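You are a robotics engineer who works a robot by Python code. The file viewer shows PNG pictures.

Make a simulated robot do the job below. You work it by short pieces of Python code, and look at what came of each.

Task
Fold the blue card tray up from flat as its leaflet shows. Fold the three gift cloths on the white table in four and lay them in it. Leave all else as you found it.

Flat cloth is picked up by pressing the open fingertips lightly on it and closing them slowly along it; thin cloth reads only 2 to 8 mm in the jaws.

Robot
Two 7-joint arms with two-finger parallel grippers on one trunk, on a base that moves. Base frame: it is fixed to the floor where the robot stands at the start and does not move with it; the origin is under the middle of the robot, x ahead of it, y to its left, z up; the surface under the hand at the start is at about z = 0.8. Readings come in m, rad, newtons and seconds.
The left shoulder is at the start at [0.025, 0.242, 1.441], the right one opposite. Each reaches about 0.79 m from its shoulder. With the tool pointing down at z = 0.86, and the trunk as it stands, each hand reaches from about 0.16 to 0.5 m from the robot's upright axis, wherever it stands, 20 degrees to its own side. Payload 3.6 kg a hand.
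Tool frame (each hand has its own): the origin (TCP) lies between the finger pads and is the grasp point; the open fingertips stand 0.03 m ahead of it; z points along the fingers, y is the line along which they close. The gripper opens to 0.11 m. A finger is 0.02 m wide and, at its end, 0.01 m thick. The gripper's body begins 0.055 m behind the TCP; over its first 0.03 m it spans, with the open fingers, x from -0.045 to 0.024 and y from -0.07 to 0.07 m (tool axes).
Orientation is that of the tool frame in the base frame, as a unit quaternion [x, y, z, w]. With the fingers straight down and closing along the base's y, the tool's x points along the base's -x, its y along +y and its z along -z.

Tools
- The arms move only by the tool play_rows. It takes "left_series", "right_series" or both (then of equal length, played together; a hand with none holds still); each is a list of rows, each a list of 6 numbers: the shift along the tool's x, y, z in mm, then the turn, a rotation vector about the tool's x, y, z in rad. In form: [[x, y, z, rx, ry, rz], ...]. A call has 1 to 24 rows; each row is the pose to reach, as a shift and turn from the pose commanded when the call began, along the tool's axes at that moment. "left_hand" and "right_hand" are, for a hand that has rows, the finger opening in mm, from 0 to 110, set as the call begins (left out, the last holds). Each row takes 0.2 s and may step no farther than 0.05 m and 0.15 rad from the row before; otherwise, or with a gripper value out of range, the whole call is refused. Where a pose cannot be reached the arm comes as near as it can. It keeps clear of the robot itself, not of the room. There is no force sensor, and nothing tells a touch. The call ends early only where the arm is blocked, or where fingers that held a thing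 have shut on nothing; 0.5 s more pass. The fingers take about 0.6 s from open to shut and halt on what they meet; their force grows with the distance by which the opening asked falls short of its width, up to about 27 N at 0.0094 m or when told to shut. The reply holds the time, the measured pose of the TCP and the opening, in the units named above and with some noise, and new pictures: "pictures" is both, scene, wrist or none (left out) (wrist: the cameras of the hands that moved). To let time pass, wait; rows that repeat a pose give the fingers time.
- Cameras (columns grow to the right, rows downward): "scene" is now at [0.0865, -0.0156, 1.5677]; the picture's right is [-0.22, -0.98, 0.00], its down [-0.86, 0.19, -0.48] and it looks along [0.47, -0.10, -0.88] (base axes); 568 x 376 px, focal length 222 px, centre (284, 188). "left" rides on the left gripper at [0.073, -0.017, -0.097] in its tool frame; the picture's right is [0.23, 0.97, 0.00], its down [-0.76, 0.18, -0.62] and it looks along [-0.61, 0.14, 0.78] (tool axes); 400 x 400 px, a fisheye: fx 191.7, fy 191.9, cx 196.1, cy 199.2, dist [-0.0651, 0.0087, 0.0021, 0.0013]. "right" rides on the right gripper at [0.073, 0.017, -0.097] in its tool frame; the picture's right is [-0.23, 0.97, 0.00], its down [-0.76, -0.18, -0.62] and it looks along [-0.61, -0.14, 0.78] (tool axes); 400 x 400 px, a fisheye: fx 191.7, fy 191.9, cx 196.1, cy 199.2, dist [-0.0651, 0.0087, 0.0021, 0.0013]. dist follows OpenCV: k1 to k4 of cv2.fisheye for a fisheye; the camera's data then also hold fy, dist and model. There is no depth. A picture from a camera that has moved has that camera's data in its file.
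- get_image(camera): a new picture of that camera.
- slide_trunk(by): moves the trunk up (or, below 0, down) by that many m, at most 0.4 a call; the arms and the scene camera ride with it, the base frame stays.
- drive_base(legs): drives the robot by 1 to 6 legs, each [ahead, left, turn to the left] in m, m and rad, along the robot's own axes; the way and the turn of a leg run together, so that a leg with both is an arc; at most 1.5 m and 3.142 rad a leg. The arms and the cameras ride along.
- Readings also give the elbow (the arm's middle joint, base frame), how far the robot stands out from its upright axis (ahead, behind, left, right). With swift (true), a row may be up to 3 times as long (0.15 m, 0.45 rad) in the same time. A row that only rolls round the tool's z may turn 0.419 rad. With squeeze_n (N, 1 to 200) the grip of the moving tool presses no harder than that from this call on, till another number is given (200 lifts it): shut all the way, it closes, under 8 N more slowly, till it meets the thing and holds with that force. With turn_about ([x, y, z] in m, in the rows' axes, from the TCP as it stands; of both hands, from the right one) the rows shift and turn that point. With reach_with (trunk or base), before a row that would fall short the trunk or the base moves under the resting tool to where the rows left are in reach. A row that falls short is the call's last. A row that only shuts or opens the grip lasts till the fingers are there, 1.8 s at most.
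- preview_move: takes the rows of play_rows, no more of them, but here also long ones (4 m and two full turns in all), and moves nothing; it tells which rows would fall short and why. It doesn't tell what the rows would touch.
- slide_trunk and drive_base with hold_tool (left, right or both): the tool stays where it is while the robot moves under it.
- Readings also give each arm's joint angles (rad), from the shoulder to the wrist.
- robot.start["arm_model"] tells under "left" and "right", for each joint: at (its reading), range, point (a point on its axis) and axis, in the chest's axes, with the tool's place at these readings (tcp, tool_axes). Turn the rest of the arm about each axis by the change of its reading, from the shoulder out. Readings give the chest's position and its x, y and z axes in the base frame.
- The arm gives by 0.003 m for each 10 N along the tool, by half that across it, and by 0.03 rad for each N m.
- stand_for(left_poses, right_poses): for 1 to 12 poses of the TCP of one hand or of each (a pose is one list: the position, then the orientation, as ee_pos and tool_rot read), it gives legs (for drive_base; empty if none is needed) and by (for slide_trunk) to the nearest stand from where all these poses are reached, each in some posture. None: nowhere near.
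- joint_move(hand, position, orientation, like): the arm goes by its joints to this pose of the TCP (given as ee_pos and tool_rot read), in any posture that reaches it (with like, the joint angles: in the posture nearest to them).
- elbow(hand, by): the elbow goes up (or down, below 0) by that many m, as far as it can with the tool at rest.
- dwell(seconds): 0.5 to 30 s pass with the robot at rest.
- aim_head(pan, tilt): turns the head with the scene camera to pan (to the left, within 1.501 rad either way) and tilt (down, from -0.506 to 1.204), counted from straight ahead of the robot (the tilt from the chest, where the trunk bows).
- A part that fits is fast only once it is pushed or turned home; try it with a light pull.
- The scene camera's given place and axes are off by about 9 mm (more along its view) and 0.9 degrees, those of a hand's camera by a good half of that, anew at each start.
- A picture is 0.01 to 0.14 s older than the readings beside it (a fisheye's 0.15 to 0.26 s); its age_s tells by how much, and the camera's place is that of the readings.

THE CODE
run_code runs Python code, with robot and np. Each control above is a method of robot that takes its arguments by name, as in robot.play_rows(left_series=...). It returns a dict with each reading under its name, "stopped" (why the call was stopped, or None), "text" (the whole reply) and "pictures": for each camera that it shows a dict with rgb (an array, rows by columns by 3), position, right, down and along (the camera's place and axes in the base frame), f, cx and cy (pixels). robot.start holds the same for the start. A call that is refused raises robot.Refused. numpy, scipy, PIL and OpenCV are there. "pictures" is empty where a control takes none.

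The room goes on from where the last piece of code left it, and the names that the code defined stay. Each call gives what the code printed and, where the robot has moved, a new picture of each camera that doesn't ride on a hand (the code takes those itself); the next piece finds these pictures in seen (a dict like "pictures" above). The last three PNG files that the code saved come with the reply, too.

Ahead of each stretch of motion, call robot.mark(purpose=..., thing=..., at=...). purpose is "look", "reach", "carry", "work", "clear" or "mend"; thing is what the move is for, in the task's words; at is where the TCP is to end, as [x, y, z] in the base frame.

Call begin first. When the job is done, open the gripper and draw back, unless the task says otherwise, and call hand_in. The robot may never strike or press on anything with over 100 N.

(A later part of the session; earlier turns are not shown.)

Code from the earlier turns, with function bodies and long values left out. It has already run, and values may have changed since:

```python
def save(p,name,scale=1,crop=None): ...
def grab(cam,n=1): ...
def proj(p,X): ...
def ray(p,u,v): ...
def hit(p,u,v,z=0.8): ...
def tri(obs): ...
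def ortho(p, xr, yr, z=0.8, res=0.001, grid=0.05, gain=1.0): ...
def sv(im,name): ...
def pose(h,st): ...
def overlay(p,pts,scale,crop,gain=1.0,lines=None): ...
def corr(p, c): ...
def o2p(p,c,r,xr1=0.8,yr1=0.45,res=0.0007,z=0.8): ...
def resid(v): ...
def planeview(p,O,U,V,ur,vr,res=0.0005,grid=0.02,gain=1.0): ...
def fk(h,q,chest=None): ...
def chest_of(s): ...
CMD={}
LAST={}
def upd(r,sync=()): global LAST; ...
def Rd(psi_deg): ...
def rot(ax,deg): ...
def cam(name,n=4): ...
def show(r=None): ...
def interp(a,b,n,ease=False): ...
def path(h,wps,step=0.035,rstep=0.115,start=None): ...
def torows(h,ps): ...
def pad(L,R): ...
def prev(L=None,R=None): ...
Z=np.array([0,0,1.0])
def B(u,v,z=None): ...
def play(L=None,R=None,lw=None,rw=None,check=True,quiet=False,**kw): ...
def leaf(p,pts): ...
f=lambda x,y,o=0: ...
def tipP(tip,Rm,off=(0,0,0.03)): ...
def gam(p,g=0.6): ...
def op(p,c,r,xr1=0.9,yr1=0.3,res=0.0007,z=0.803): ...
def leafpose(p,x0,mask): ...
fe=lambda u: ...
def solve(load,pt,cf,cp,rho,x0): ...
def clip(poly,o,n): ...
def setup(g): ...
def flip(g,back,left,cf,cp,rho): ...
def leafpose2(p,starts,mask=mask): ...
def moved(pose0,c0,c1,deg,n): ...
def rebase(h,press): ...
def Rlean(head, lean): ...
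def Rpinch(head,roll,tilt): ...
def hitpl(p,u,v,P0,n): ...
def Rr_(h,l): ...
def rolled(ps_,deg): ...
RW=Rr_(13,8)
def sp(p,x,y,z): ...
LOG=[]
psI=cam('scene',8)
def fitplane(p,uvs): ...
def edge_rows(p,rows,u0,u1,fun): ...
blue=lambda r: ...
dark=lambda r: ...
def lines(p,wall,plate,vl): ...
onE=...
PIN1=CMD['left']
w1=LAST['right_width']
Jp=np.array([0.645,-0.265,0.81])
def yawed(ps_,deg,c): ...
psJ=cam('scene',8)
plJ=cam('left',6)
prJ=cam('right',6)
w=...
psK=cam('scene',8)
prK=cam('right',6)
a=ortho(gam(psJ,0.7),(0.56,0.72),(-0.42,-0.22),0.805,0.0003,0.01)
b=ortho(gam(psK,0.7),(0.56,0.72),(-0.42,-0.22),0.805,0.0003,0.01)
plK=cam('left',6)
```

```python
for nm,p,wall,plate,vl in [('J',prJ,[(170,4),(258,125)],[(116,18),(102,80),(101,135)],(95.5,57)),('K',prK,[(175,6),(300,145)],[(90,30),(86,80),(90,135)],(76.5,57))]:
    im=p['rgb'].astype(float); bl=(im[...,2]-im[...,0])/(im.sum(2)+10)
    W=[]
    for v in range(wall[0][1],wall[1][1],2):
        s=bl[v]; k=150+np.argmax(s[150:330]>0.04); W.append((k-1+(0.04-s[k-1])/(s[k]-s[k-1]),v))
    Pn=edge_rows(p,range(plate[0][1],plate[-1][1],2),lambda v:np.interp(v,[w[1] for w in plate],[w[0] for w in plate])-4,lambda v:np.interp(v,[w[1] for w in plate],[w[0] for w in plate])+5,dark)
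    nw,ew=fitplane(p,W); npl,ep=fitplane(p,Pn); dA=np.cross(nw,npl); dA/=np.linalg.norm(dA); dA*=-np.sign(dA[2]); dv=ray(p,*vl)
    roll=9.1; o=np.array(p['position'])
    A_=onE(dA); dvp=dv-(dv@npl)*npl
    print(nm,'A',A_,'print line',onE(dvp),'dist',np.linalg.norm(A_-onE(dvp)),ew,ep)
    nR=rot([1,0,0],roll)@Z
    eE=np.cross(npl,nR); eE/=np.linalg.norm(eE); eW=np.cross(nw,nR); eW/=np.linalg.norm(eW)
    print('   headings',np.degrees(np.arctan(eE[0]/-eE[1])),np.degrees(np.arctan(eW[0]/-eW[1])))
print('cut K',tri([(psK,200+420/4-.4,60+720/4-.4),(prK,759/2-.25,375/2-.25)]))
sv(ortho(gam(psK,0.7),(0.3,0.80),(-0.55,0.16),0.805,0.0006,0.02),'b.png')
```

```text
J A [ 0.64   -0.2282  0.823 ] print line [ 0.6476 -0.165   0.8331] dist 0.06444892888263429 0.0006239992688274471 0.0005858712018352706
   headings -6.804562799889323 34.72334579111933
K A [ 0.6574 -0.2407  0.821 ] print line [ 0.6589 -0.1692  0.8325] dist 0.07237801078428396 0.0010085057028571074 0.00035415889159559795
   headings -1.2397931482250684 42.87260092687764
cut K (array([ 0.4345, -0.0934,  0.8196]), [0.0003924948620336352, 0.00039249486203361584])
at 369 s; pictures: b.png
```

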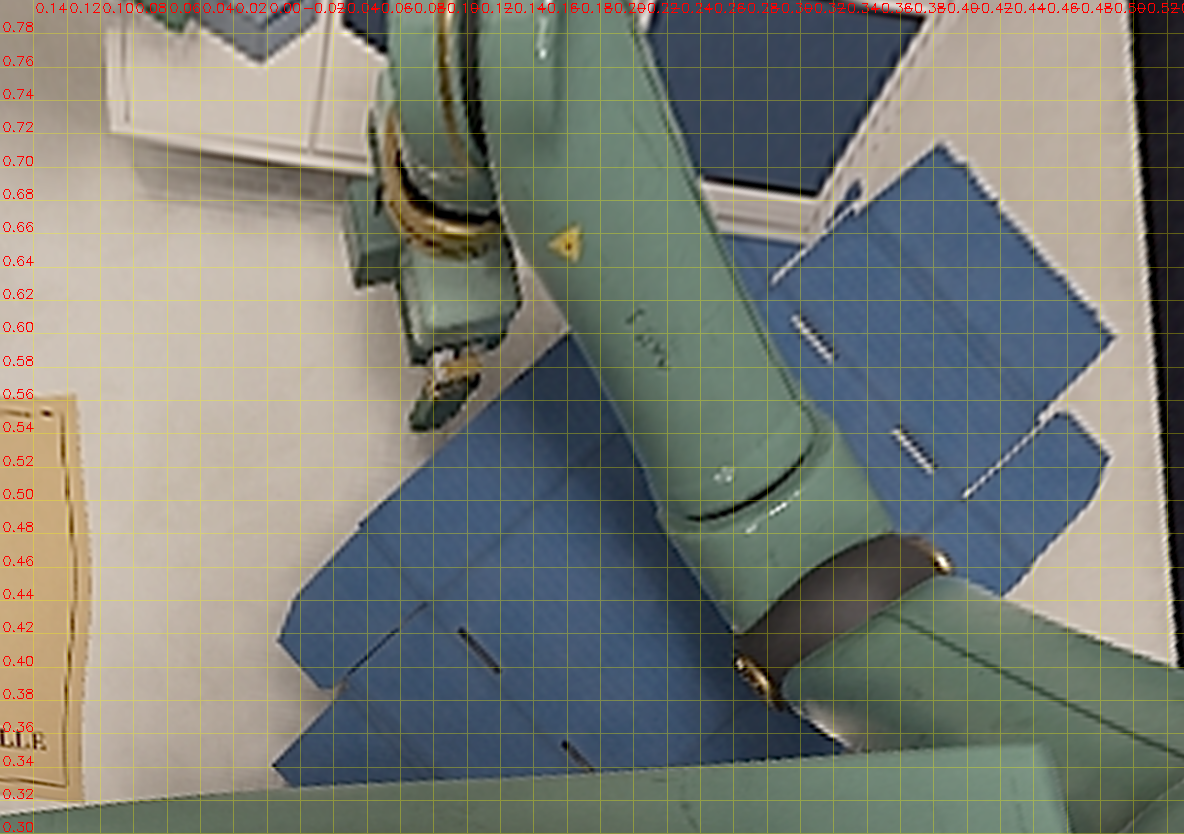

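```python
robot.mark(purpose='mend',thing='leaflet stand',at=[0.685,0.075,0.862])
PIN2=CMD['left']; Bp=np.array([0.657,-0.325,0.805])
def lowered(s):
    p=rolled(PIN2,-8.3*s); q=rolled(PIN2,-5.5*s)
    return yawed((p[0],q[1]),3.0*s,Bp)
L=[PIN2]*3+[lowered((i+1)/9) for i in range(9)]
P,Rm=L[-1]; print(P,'cam',P+Rm@[0.073,-0.017,-0.097])
RPin=Rr_(10,6)
R=path('right',[([0.600,-0.084,0.875],RW,2),([0.585,-0.17,0.89],RW),([0.605,-0.345,0.875],RPin)])
print(len(R))
play(L=L,R=R,rw=0)
psL=cam('scene',8); prL=cam('right',8); plL=cam('left',4)
x=leafpose2(psL,[[-0.012,-0.013,0,0,0.015,-0.03]])
save(gam(prL,0.6),'r.png',3); sv(ortho(gam(prL,0.6),(0.56,0.76),(-0.44,-0.2),0.804,0.00025,0.01),'a.png')
sv(ortho(gam(psL,0.7),(0.3,0.80),(-0.55,0.16),0.805,0.0006,0.02),'b.png')
```

```text
[0.6858 0.0738 0.8619] cam [0.6574 0.1921 0.8467]
11
left [0.6864 0.0733 0.8637] err mm [ 0.6 -0.5  1.8] rot err [-0.003  0.014 -0.003] w 0.0039 elbow [0.4411, 0.2911, 0.9721] q [0.911, 0.211, -0.564, 0.899, 2.337, -1.899, -0.461]
right [ 0.6045 -0.346   0.8743] err mm [-0.5 -1.  -0.7] rot err [ 0.001 -0.002  0.003] w 0.0 elbow [0.3399, -0.441, 0.938] q [0.33, 0.649, -0.035, 2.049, 2.787, 2.635, 0.723]
t 372.5 stopped None base [0.1612, -0.0244, 0.083] out [0.65, 0.3, 0.36, 0.5] chest [0.2146, -0.0198, 1.1814]
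corner shift [ -0.4936 -12.6022   0.205 ] ang [-0.4987 -0.1748 -2.1803] centre shift [  7.4976 -14.1304  -0.8959] fit 6.249128634758103
at 375 s; pictures: scene, r.png, a.png, b.png
```

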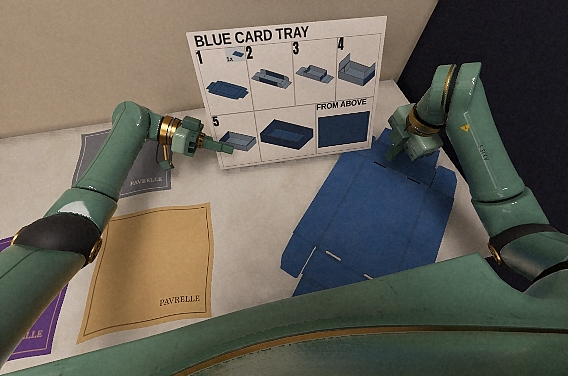

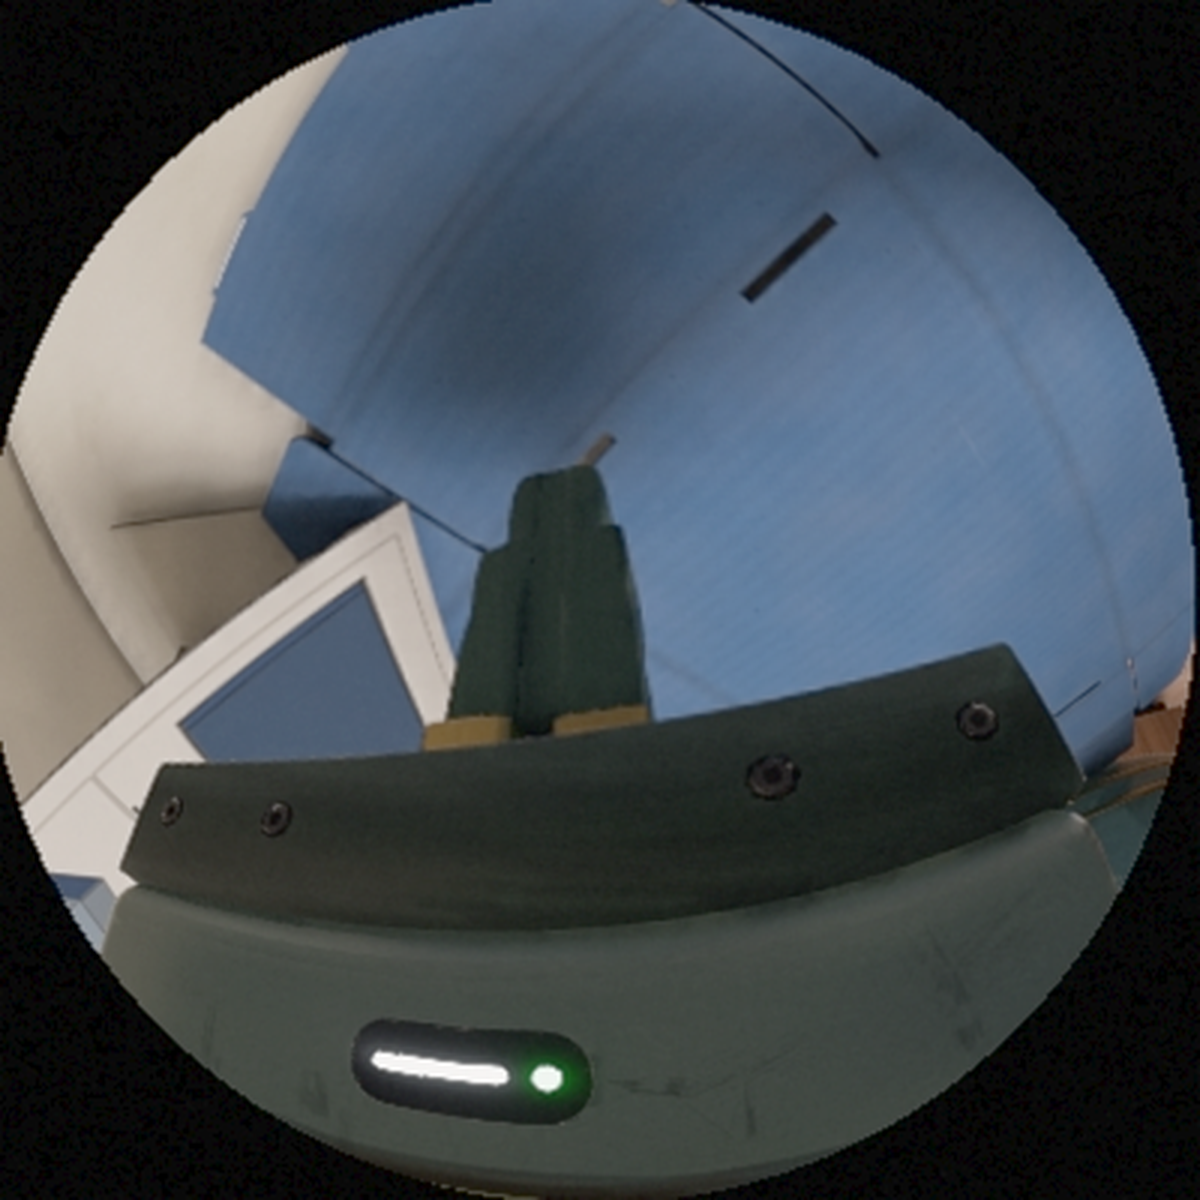

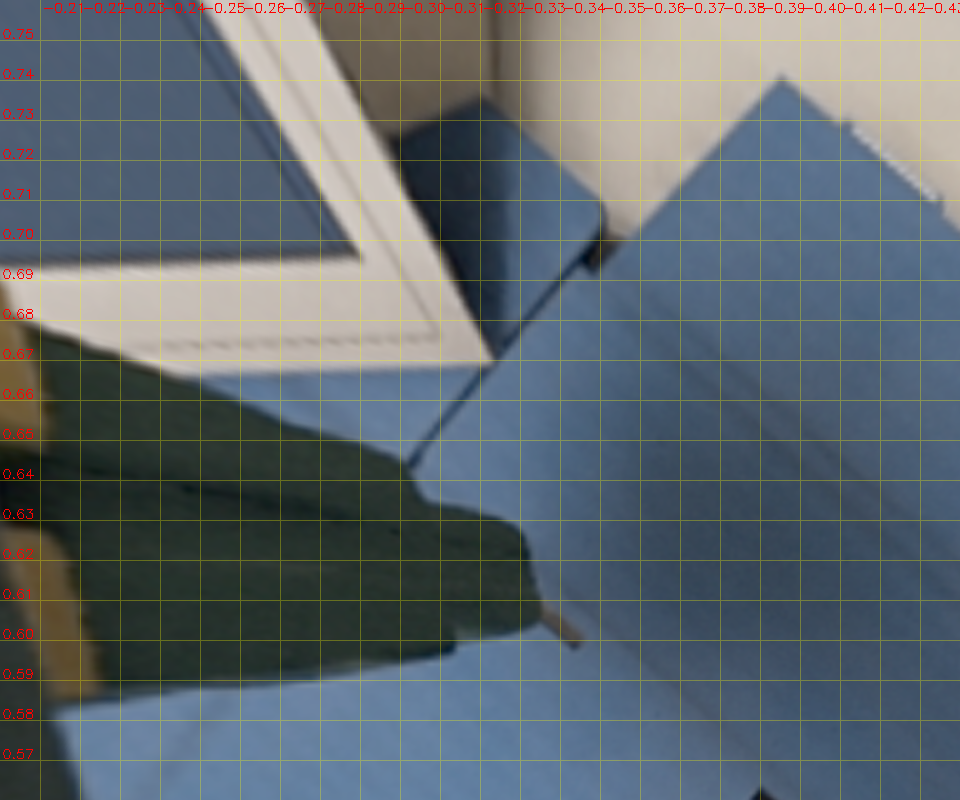

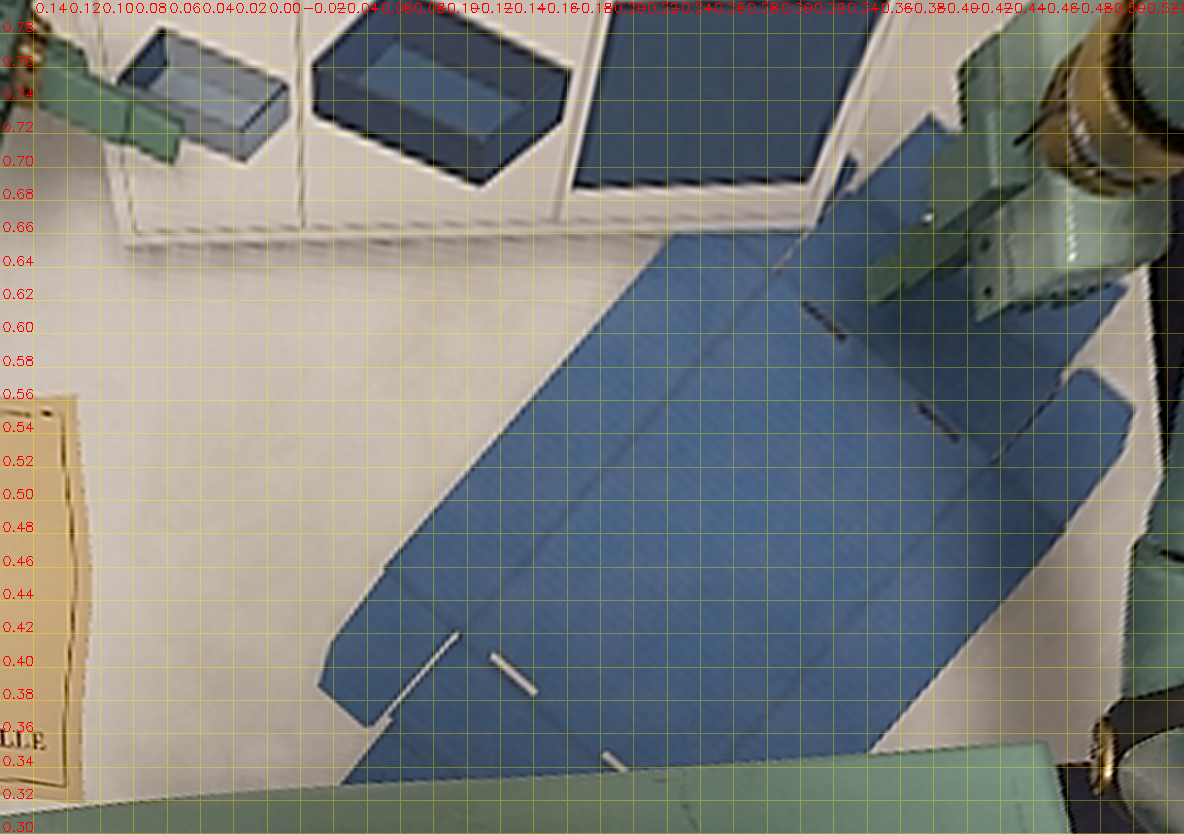

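```python
ims=[]
for i in range(2):
    r=robot.dwell(seconds=4); upd(r)
    p=cam('right',4); ims.append(ortho(gam(p,0.6),(0.56,0.76),(-0.44,-0.2),0.804,0.0004,0.01))
    print(r['t'])
psM=cam('scene',6)
sv(np.hstack(ims),'a.png')
sv(ortho(gam(psM,0.7),(0.3,0.80),(-0.55,0.16),0.805,0.0006,0.02),'b.png')
```

```text
381.8
386.4
at 388 s; pictures: scene, a.png, b.png
```

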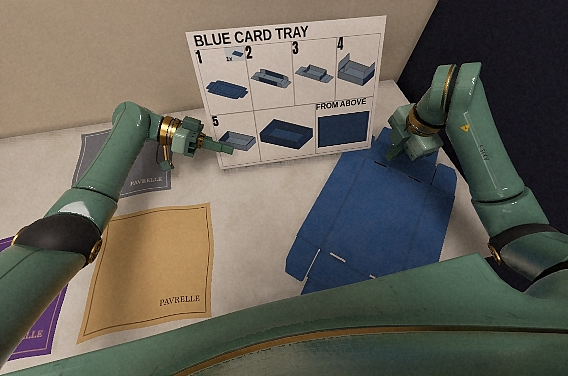

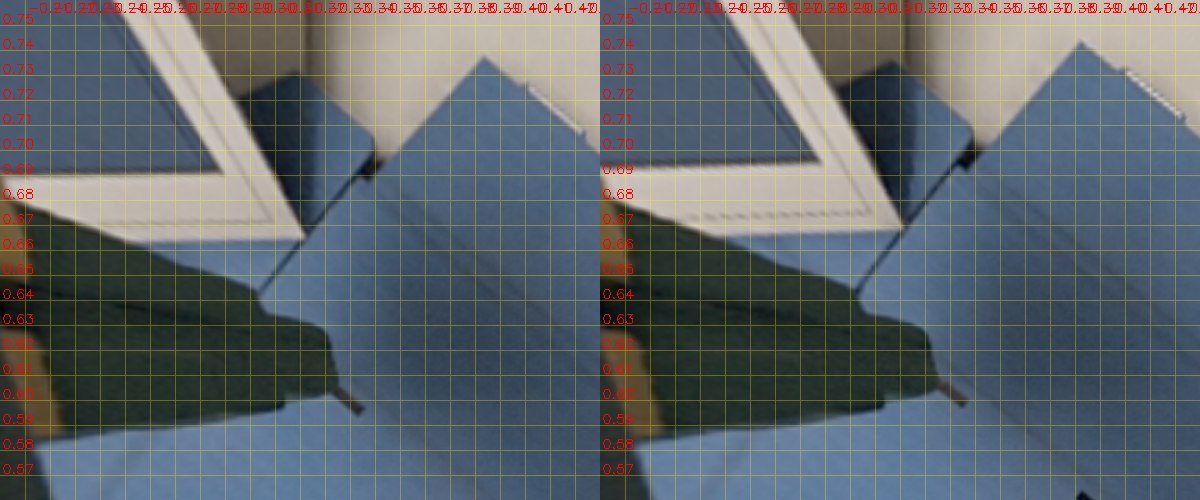

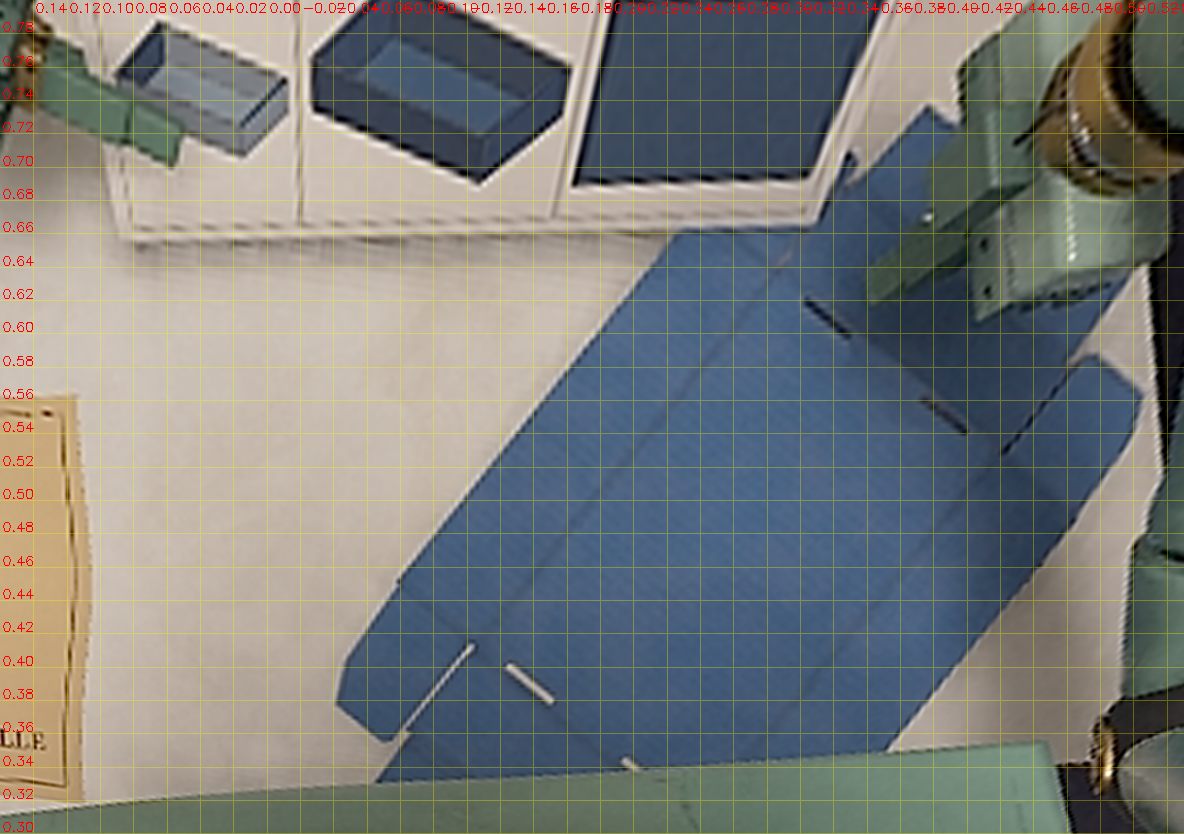

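```python
ims=[]
for i in range(6):
    r=robot.dwell(seconds=4); upd(r)
    p=cam('right',1); ims.append(ortho(gam(p,0.6),(0.58,0.76),(-0.42,-0.24),0.804,0.00045,0.01))
    print(r['t'],pose('left',r)[0]-CMD['left'][0],r['left_width'])
psM=cam('scene',3)
sv(np.vstack([np.hstack(ims[:3]),np.hstack(ims[3:])]),'a.png')
sv(ortho(gam(psM,0.7),(0.3,0.80),(-0.58,0.16),0.805,0.0006,0.02),'b.png')
```

```text
394.5 [ 0.0005 -0.0011 -0.0004] 0.0041
398.8 [ 0.0004 -0.001  -0.0001] 0.0042
403.0 [ 0.0004 -0.001  -0.0011] 0.0039
407.2 [ 0.0003 -0.0008 -0.0004] 0.0041
411.4 [-0.     -0.0008 -0.0009] 0.0039
415.6 [-0.     -0.0012 -0.0007] 0.0042
at 416 s; pictures: scene, a.png, b.png
```

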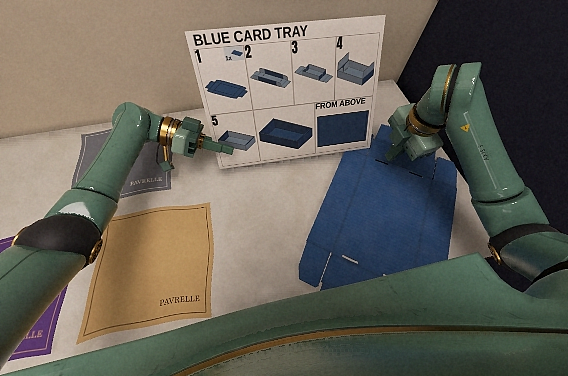

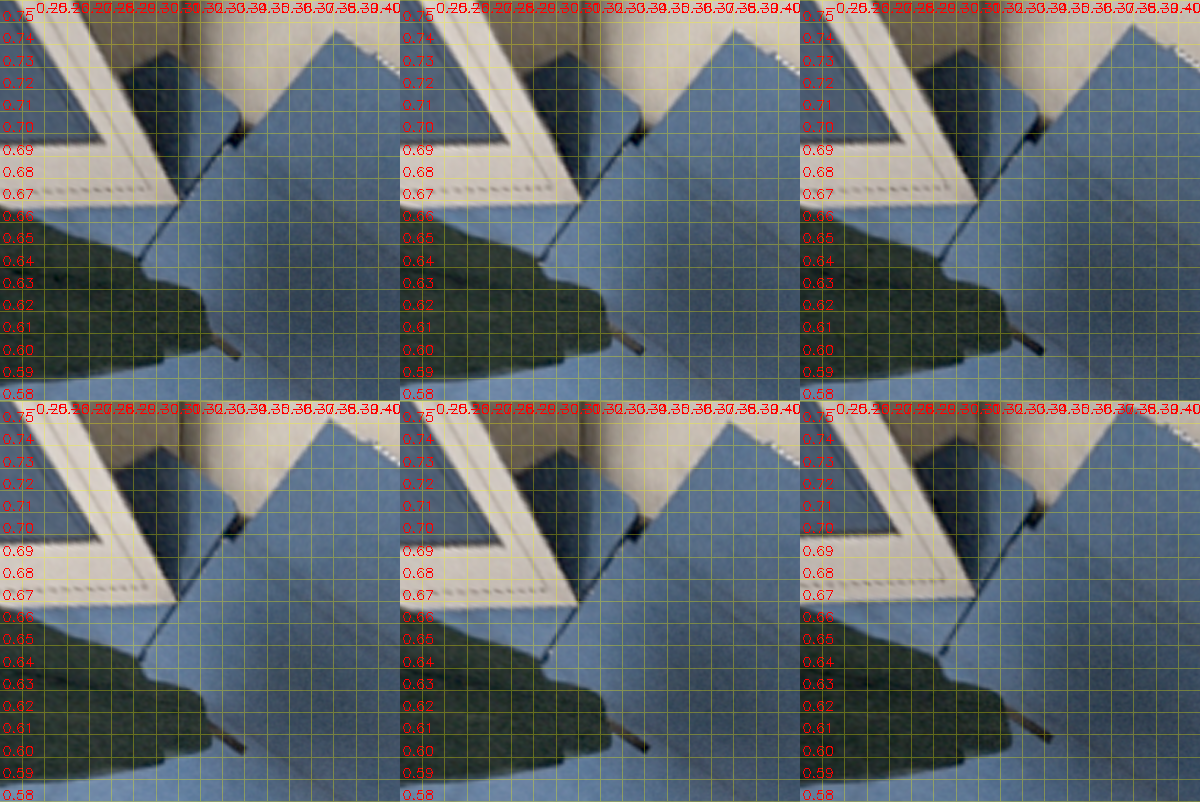

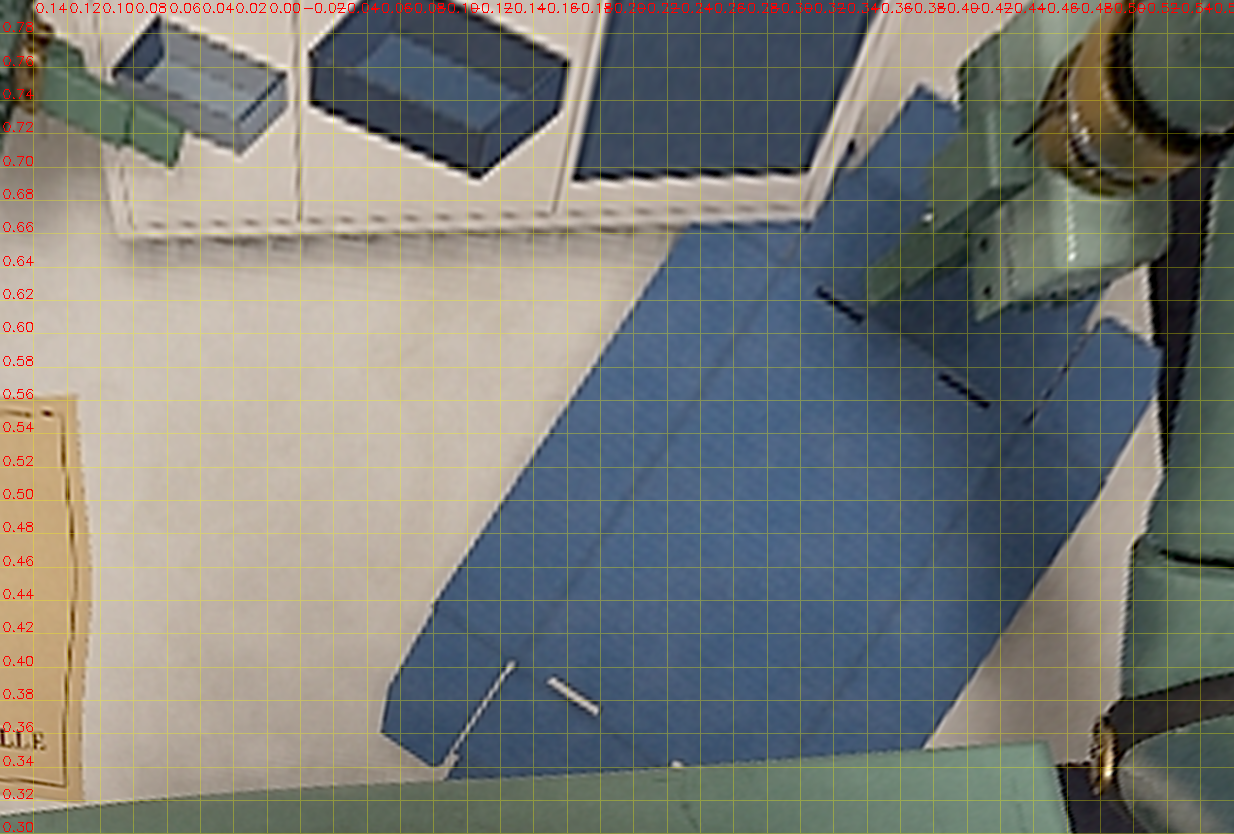

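```python
ims=[]
for i in range(6):
    r=robot.dwell(seconds=5); upd(r)
    p=cam('right',1); ims.append(ortho(gam(p,0.6),(0.58,0.76),(-0.42,-0.24),0.804,0.00045,0.01))
    print(r['t'],pose('left',r)[0]-CMD['left'][0],r['left_width'])
psM=cam('scene',3)
sv(np.vstack([np.hstack(ims[:3]),np.hstack(ims[3:])]),'a.png')
sv(ortho(gam(psM,0.7),(0.3,0.80),(-0.58,0.16),0.805,0.0006,0.02),'b.png')
```

```text
424.1 [ 0.0002 -0.0012 -0.0006] 0.0042
429.3 [ 0.0011 -0.0011 -0.0007] 0.0041
434.5 [-0.     -0.0008 -0.0004] 0.0042
439.8 [ 0.0004 -0.001  -0.0004] 0.004
445.0 [-0.0002 -0.0007 -0.0007] 0.0041
450.2 [-0.0004 -0.0009 -0.0003] 0.0042
at 451 s; pictures: scene, a.png, b.png
```

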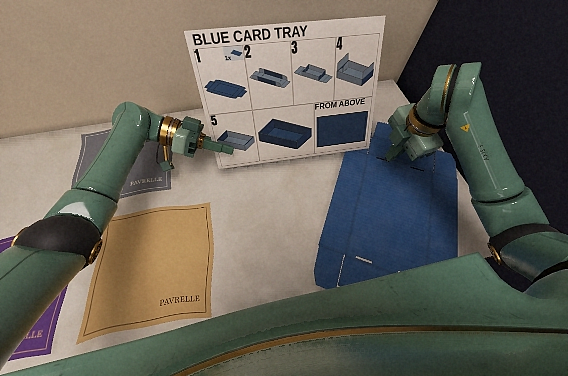

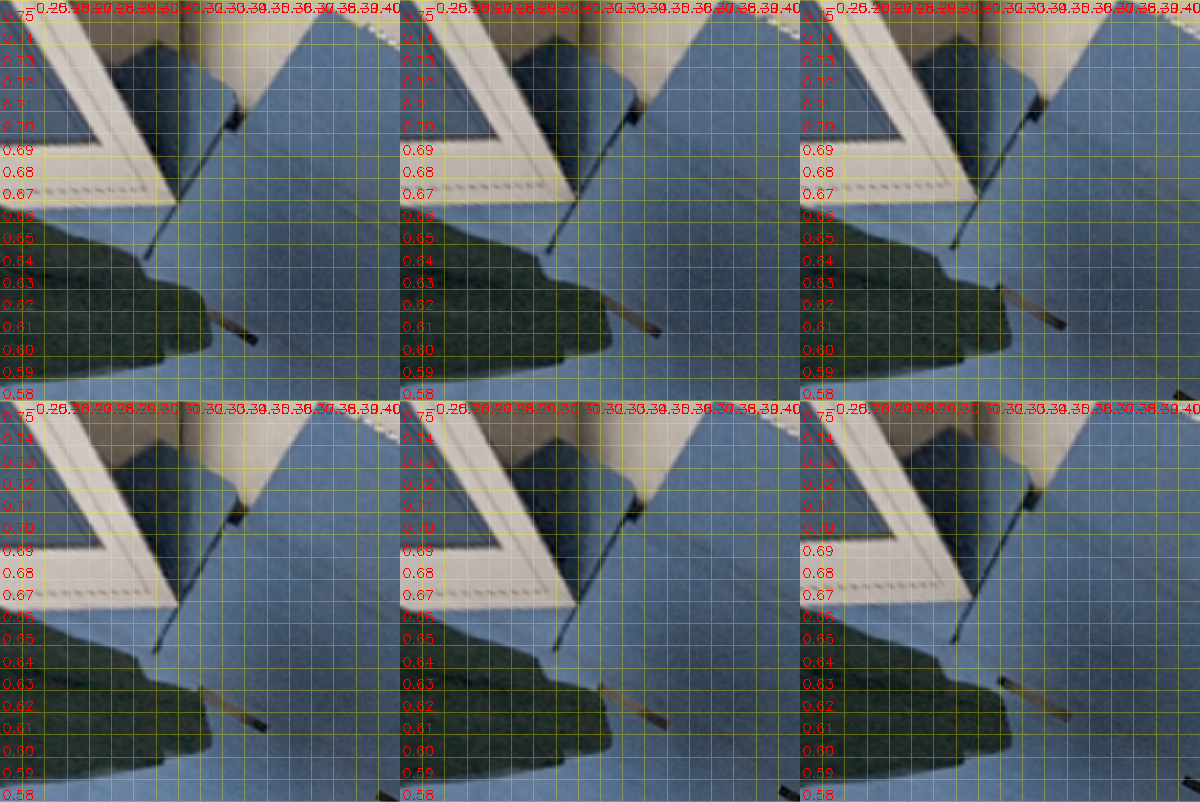

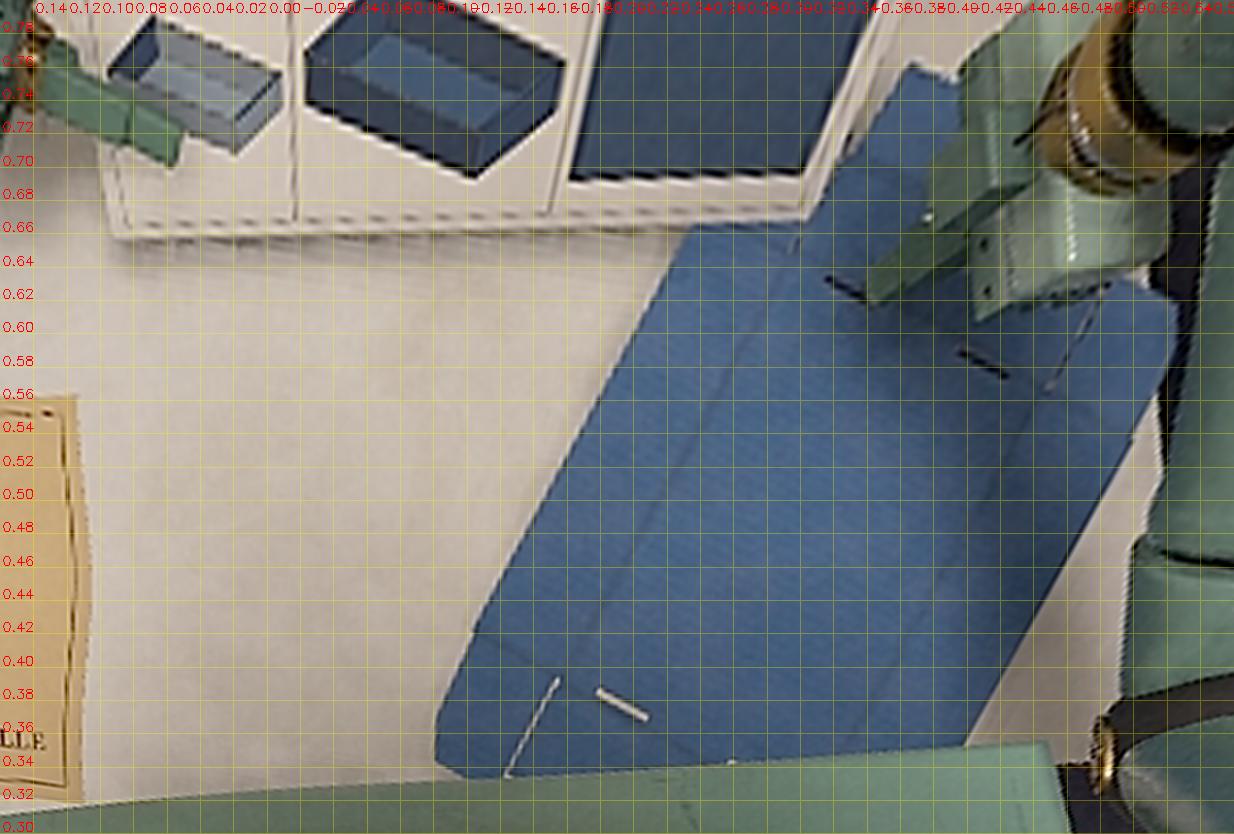

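```python
robot.mark(purpose='mend',thing='card tray wedged in the leaflet stand',at=[0.697,-0.40,0.833])
R=path('right',[([0.697,-0.398,0.848],RPin),([0.697,-0.40,0.825],RPin,3)])
play(R=R)
PIN3=CMD['left']
ims=[]
def snap():
    p=cam('right',1); ims.append(ortho(gam(p,0.6),(0.60,0.78),(-0.42,-0.24),0.804,0.00045,0.01))
snap()
play(L=path('left',[(PIN3[0]+[0,0.006,0],None,3)]),lw=0,squeeze_n=26,check=False)
for i in range(2):
    r=robot.dwell(seconds=4); upd(r); snap()
    print(r['t'],pose('left',r)[0]-CMD['left'][0],pose('right',r)[0]-CMD['right'][0],r['left_width'])
psM=cam('scene',3)
sv(np.hstack(ims),'a.png'); save(gam(cam('left',2),0.7),'l.png',2)
sv(ortho(gam(psM,0.7),(0.3,0.80),(-0.58,0.16),0.805,0.0006,0.02),'b.png')
```

```text
left [0.6853 0.0727 0.8614] err mm [-0.5 -1.1 -0.5] rot err [ 0.001 -0.     0.001] w 0.0041 elbow [0.4392, 0.2901, 0.9701] q [0.902, 0.209, -0.56, 0.906, 2.314, -1.881, -0.476]
right [ 0.6978 -0.4004  0.8355] err mm [ 0.8 -0.4 10.5] rot err [ 0.006 -0.011  0.004] w 0.0 elbow [0.406, -0.3678, 0.929] q [0.576, 0.382, 0.161, 1.52, 2.553, 2.426, 0.372]
t 452.7 stopped None base [0.1613, -0.0244, 0.083] out [0.64, 0.3, 0.37, 0.52] chest [0.2132, -0.0183, 1.1819]
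left [0.6851 0.0753 0.8607] err mm [-0.7 -4.5 -1.2] rot err [-0.004  0.004  0.003] w 0.0039 elbow [0.439, 0.2909, 0.9701] q [0.902, 0.215, -0.559, 0.902, 2.325, -1.888, -0.475]
right [ 0.6976 -0.3989  0.8356] err mm [ 0.6  1.1 10.6] rot err [ 0.013 -0.009  0.003] w 0.0 elbow [0.406, -0.3679, 0.9279] q [0.578, 0.38, 0.159, 1.522, 2.555, 2.431, 0.372]
t 453.8 stopped None base [0.1612, -0.0244, 0.082] out [0.64, 0.3, 0.37, 0.52] chest [0.2133, -0.0188, 1.1816]
457.9 [-0.0004 -0.0016 -0.0005] [0.0012 0.0003 0.0105] 0.0036
462.1 [-0.0007 -0.0006 -0.0002] [ 0.001  -0.0006  0.0104] 0.0036
at 463 s; pictures: scene, a.png, l.png, b.png
```

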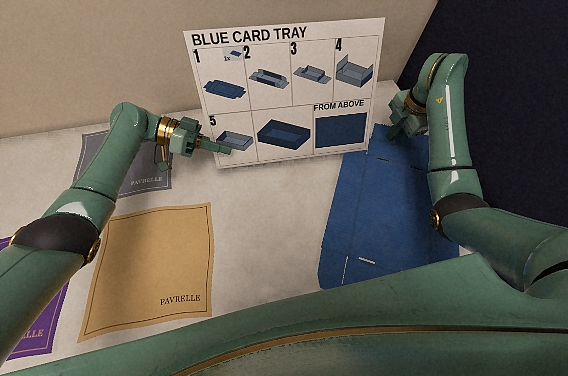

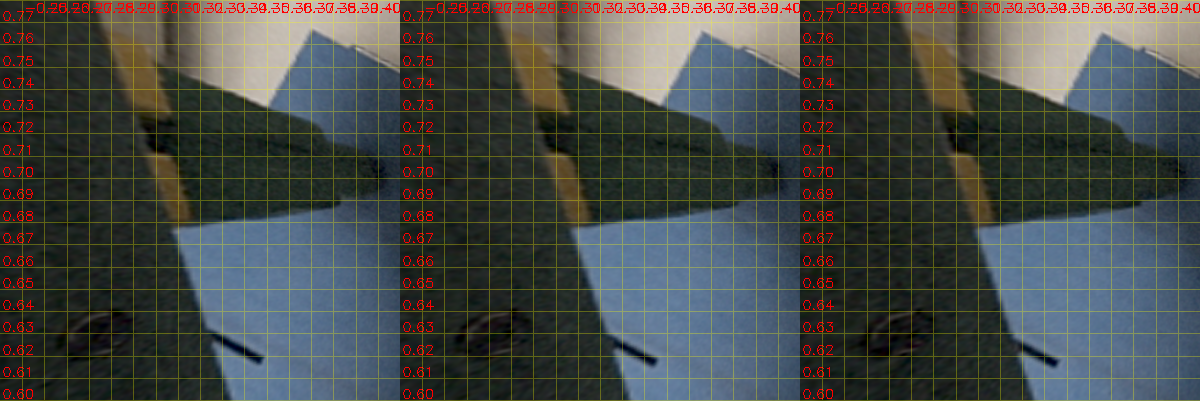

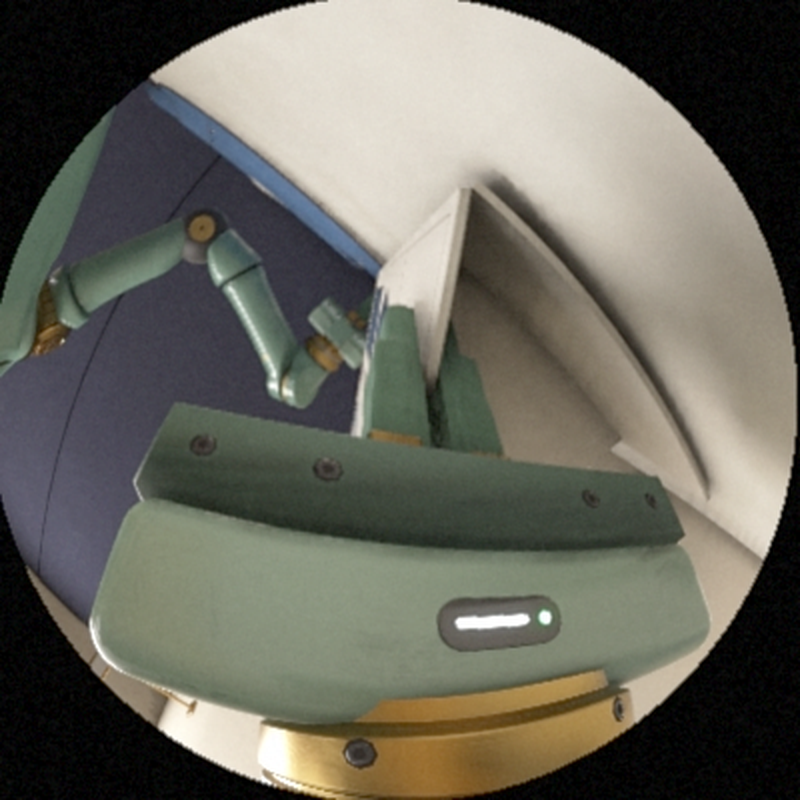

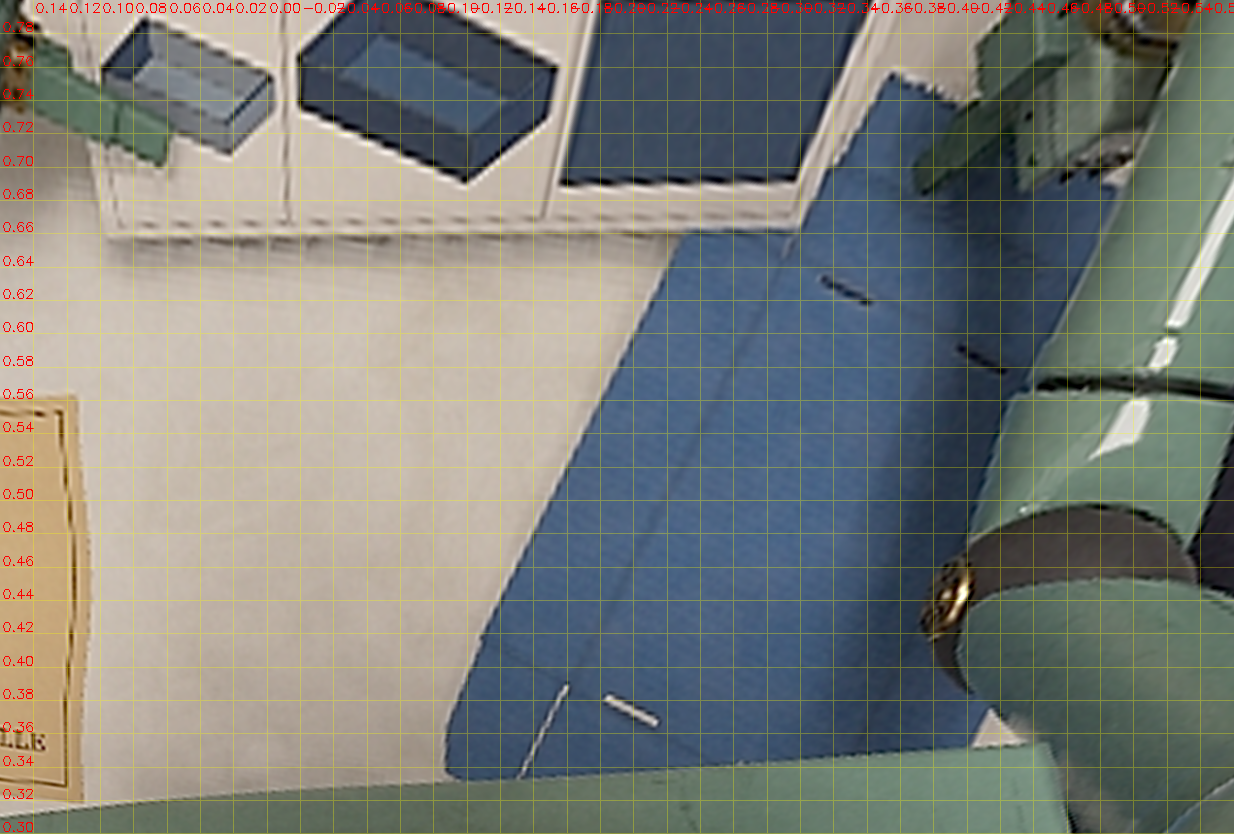

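```python
ims=[]
def snapS():
    p=cam('scene',2); ims.append(ortho(gam(p,0.7),(0.58,0.78),(-0.42,-0.20),0.805,0.0005,0.02)); return p
snapS()
for i in range(2):
    P0=CMD['left'][0]
    play(L=path('left',[(P0+[0,-0.007,0],None,6)]),check=False,quiet=True)
    print(LAST['t'],pose('left',LAST)[0]-CMD['left'][0],pose('right',LAST)[0]-CMD['right'][0])
    r=robot.dwell(seconds=3); upd(r); psM=snapS()
    print(r['t'],pose('left',r)[0]-CMD['left'][0],pose('right',r)[0]-CMD['right'][0],r['left_width'])
sv(np.hstack(ims),'a.png')
sv(ortho(gam(psM,0.7),(0.3,0.80),(-0.58,0.16),0.805,0.0006,0.02),'b.png')
```

```text
467.9 [-0.0004  0.0031  0.0006] [ 0.001  -0.0031  0.0104]
470.9 [-0.0003  0.0008  0.0004] [ 0.0009 -0.0029  0.0104] 0.0035
472.8 [-0.0004  0.004   0.0004] [ 0.0008 -0.0044  0.0104]
475.9 [-0.0011  0.0014  0.0009] [ 0.0009 -0.0035  0.0104] 0.0039
at 476 s; pictures: scene, a.png, b.png
```

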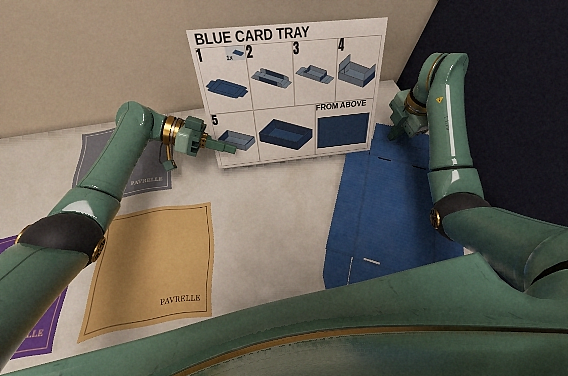

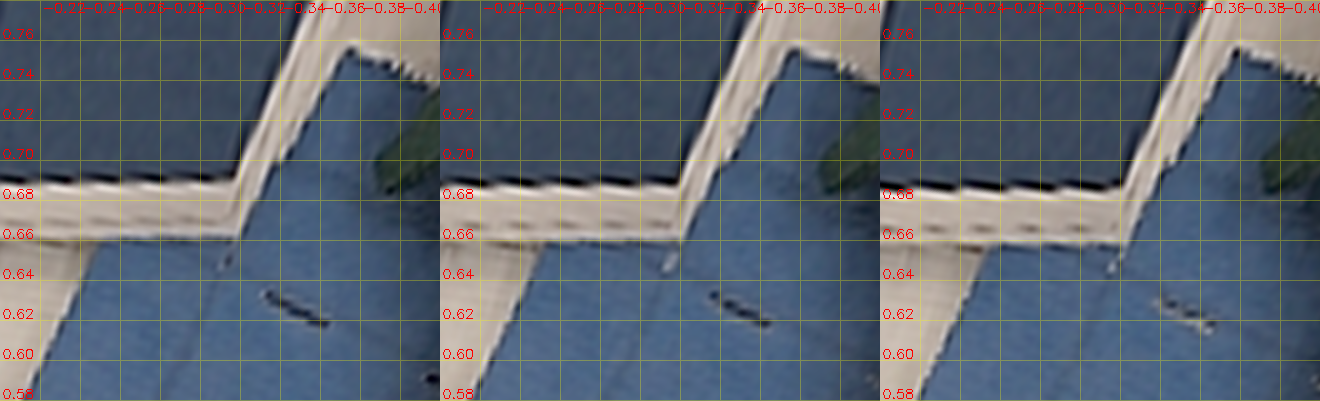

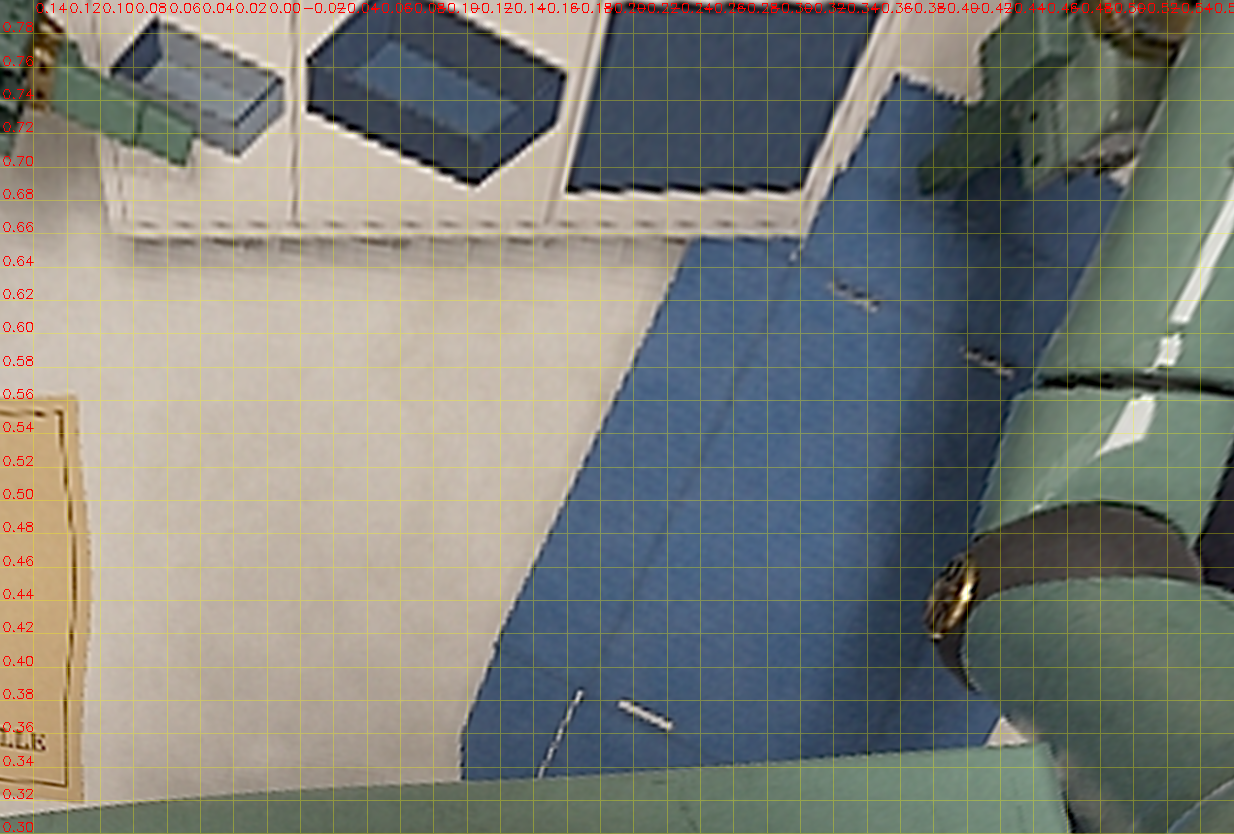

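```python
robot.mark(purpose='mend',thing='card tray wedged in the leaflet stand',at=[0.42,-0.19,0.835])
ok=None
for Q,Rq_ in [((0.415,-0.19),Rr_(25,-8)),((0.44,-0.20),Rr_(25,-8)),((0.44,-0.20),Rr_(10,0)),((0.48,-0.215),Rr_(10,0))]:
    tipQ=np.array([Q[0],Q[1],0.803]); T=tipP(tipQ,Rq_)
    R=path('right',[([0.68,-0.395,0.865],RPin),(T+[0.03,-0.02,0.03],Rq_),(T+[0,0,0.008],Rq_),(T-[0,0,0.011],Rq_,2)],step=0.045)
    t=prev(R=R); print(Q,t[:200])
    if t.startswith('every'): ok=Q; break
if ok:
    play(R=R,check=False)
    Jp=np.array([0.66,-0.265,0.81]); PIN4=CMD['left']; ang=0
    for i in range(6):
        P=pose('left',LAST)[0]; d=tipQ-P; d[2]=0; d/=np.linalg.norm(d)
        e=(CMD['left'][0]-P)@d
        ang+=np.degrees(np.clip((0.0065-e)/0.76*1.5,0,0.009)/0.335)
        play(L=[yawed(PIN4,ang,Jp)],check=False,quiet=True)
        if i>0: upd(robot.dwell(seconds=1.5))
        print(round(LAST['t'],1),round(ang,2),pose('left',LAST)[0]-CMD['left'][0],pose('right',LAST)[0]-CMD['right'][0],LAST['left_width'])
    psM=cam('scene',1); plM=cam('left',1)
    sv(ortho(gam(psM,0.7),(0.3,0.80),(-0.58,0.16),0.805,0.0006,0.02),'b.png'); save(gam(plM,0.7),'l.png',2)
```

```text
(0.415, -0.19) every row is in reach
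extra {'stopped in row 11 (right hand)': 'the arm was blocked; the commanded pose is now the measured one'}
!! stopped in row 11 (right hand): the arm was blocked; the commanded pose is now the measured one
left [0.6856 0.0648 0.8618] err mm [-0.2 -1.  -0.1] rot err [-0.003  0.038 -0.007] w 0.0031 elbow [0.442, 0.2852, 0.9721] q [0.915, 0.194, -0.571, 0.883, 2.332, -1.894, -0.445]
right [ 0.4193 -0.1881  0.8358] err mm [ 0.5  0.1 14.1] rot err [ 0.004 -0.004  0.001] w 0.0 elbow [0.3439, -0.4351, 0.936] q [0.386, 0.695, -0.852, 2.456, 2.697, 2.801, 1.215]
t 479.1 stopped stopped in row 11 (right hand): the arm was blocked; the commanded pose is now the measured one base [0.1612, -0.0244, 0.083] out [0.65, 0.3, 0.36, 0.5] chest [0.215, -0.0197, 1.1818]
Traceback (most recent call last):
  File "code91", line 9, in <module>
    play(R=R,check=False)
    ~~~~^^^^^^^^^^^^^^^^^
  File "code14", line 19, in play
    print('!!',r['stopped']); show(); raise RuntimeError('stopped')
                                      ^^^^^^^^^^^^^^^^^^^^^^^^^^^^^
RuntimeError: stopped
at 479 s; pictures: scene
```

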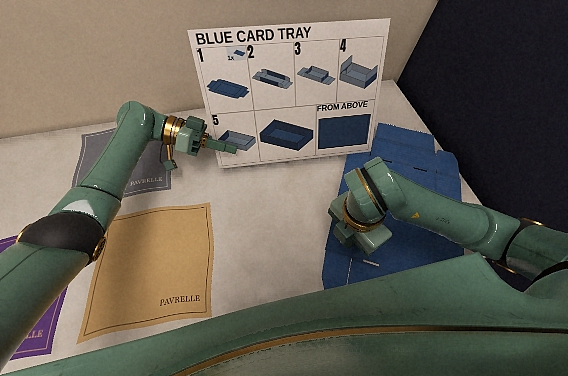

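```python
upd(LAST,('left','right'))
play(L=[CMD['left']]*2,R=path('right',[(CMD['right'][0]-[0,0,0.0085],None,2)]),lw=0,squeeze_n=200,check=False)
Jp=np.array([0.66,-0.265,0.81]); PIN4=CMD['left']; ang=0
for i in range(6):
    P=pose('left',LAST)[0]; d=tipQ-P; d[2]=0; d/=np.linalg.norm(d)
    e=(CMD['left'][0]-P)@d
    ang+=np.degrees(np.clip((0.006-e)/0.76*1.4,0,0.007)/0.335)
    play(L=[yawed(PIN4,ang,Jp)],check=False,quiet=True)
    if i>0: upd(robot.dwell(seconds=1.5))
    print(round(LAST['t'],1),round(ang,2),pose('left',LAST)[0]-CMD['left'][0],pose('right',LAST)[0]-CMD['right'][0],LAST['left_width'])
psM=cam('scene',1); plM=cam('left',1)
sv(ortho(gam(psM,0.7),(0.3,0.80),(-0.58,0.16),0.805,0.0006,0.02),'b.png'); save(gam(plM,0.7),'l.png',2)
```

```text
left [0.6834 0.0648 0.8632] err mm [-2.2  0.   1.4] rot err [-0.014 -0.002  0.   ] w 0.0035 elbow [0.4411, 0.2852, 0.971] q [0.909, 0.194, -0.565, 0.885, 2.342, -1.897, -0.454]
right [ 0.4197 -0.1872  0.8354] err mm [0.4 0.9 8.1] rot err [ 0.004 -0.008 -0.003] w 0.0 elbow [0.341, -0.4351, 0.9349] q [0.372, 0.689, -0.84, 2.454, 2.691, 2.791, 1.211]
t 483.7 stopped None base [0.1612, -0.0244, 0.083] out [0.64, 0.3, 0.36, 0.5] chest [0.2138, -0.0192, 1.182]
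extra {'stopped in row 1 (right hand)': 'the arm was blocked; the commanded pose is now the measured one'}
!! stopped in row 1 (right hand): the arm was blocked; the commanded pose is now the measured one
left [0.6845 0.0648 0.8623] err mm [ 5.8 -0.5  0.5] rot err [-0.014 -0.002 -0.021] w 0.0031 elbow [0.4419, 0.2851, 0.9711] q [0.911, 0.192, -0.565, 0.88, 2.342, -1.899, -0.456]
right [ 0.4205 -0.1874  0.8365] err mm [1.2 0.7 9.2] rot err [ 0.004 -0.005 -0.003] w 0.0 elbow [0.3439, -0.4349, 0.936] q [0.382, 0.691, -0.846, 2.459, 2.69, 2.805, 1.211]
t 484.5 stopped stopped in row 1 (right hand): the arm was blocked; the commanded pose is now the measured one base [0.1613, -0.0244, 0.083] out [0.64, 0.3, 0.36, 0.5] chest [0.2149, -0.0197, 1.1816]
Traceback (most recent call last):
  File "code92", line 8, in <module>
    play(L=[yawed(PIN4,ang,Jp)],check=False,quiet=True)
    ~~~~^^^^^^^^^^^^^^^^^^^^^^^^^^^^^^^^^^^^^^^^^^^^^^^
  File "code14", line 19, in play
    print('!!',r['stopped']); show(); raise RuntimeError('stopped')
                                      ^^^^^^^^^^^^^^^^^^^^^^^^^^^^^
RuntimeError: stopped
at 485 s; pictures: scene
```

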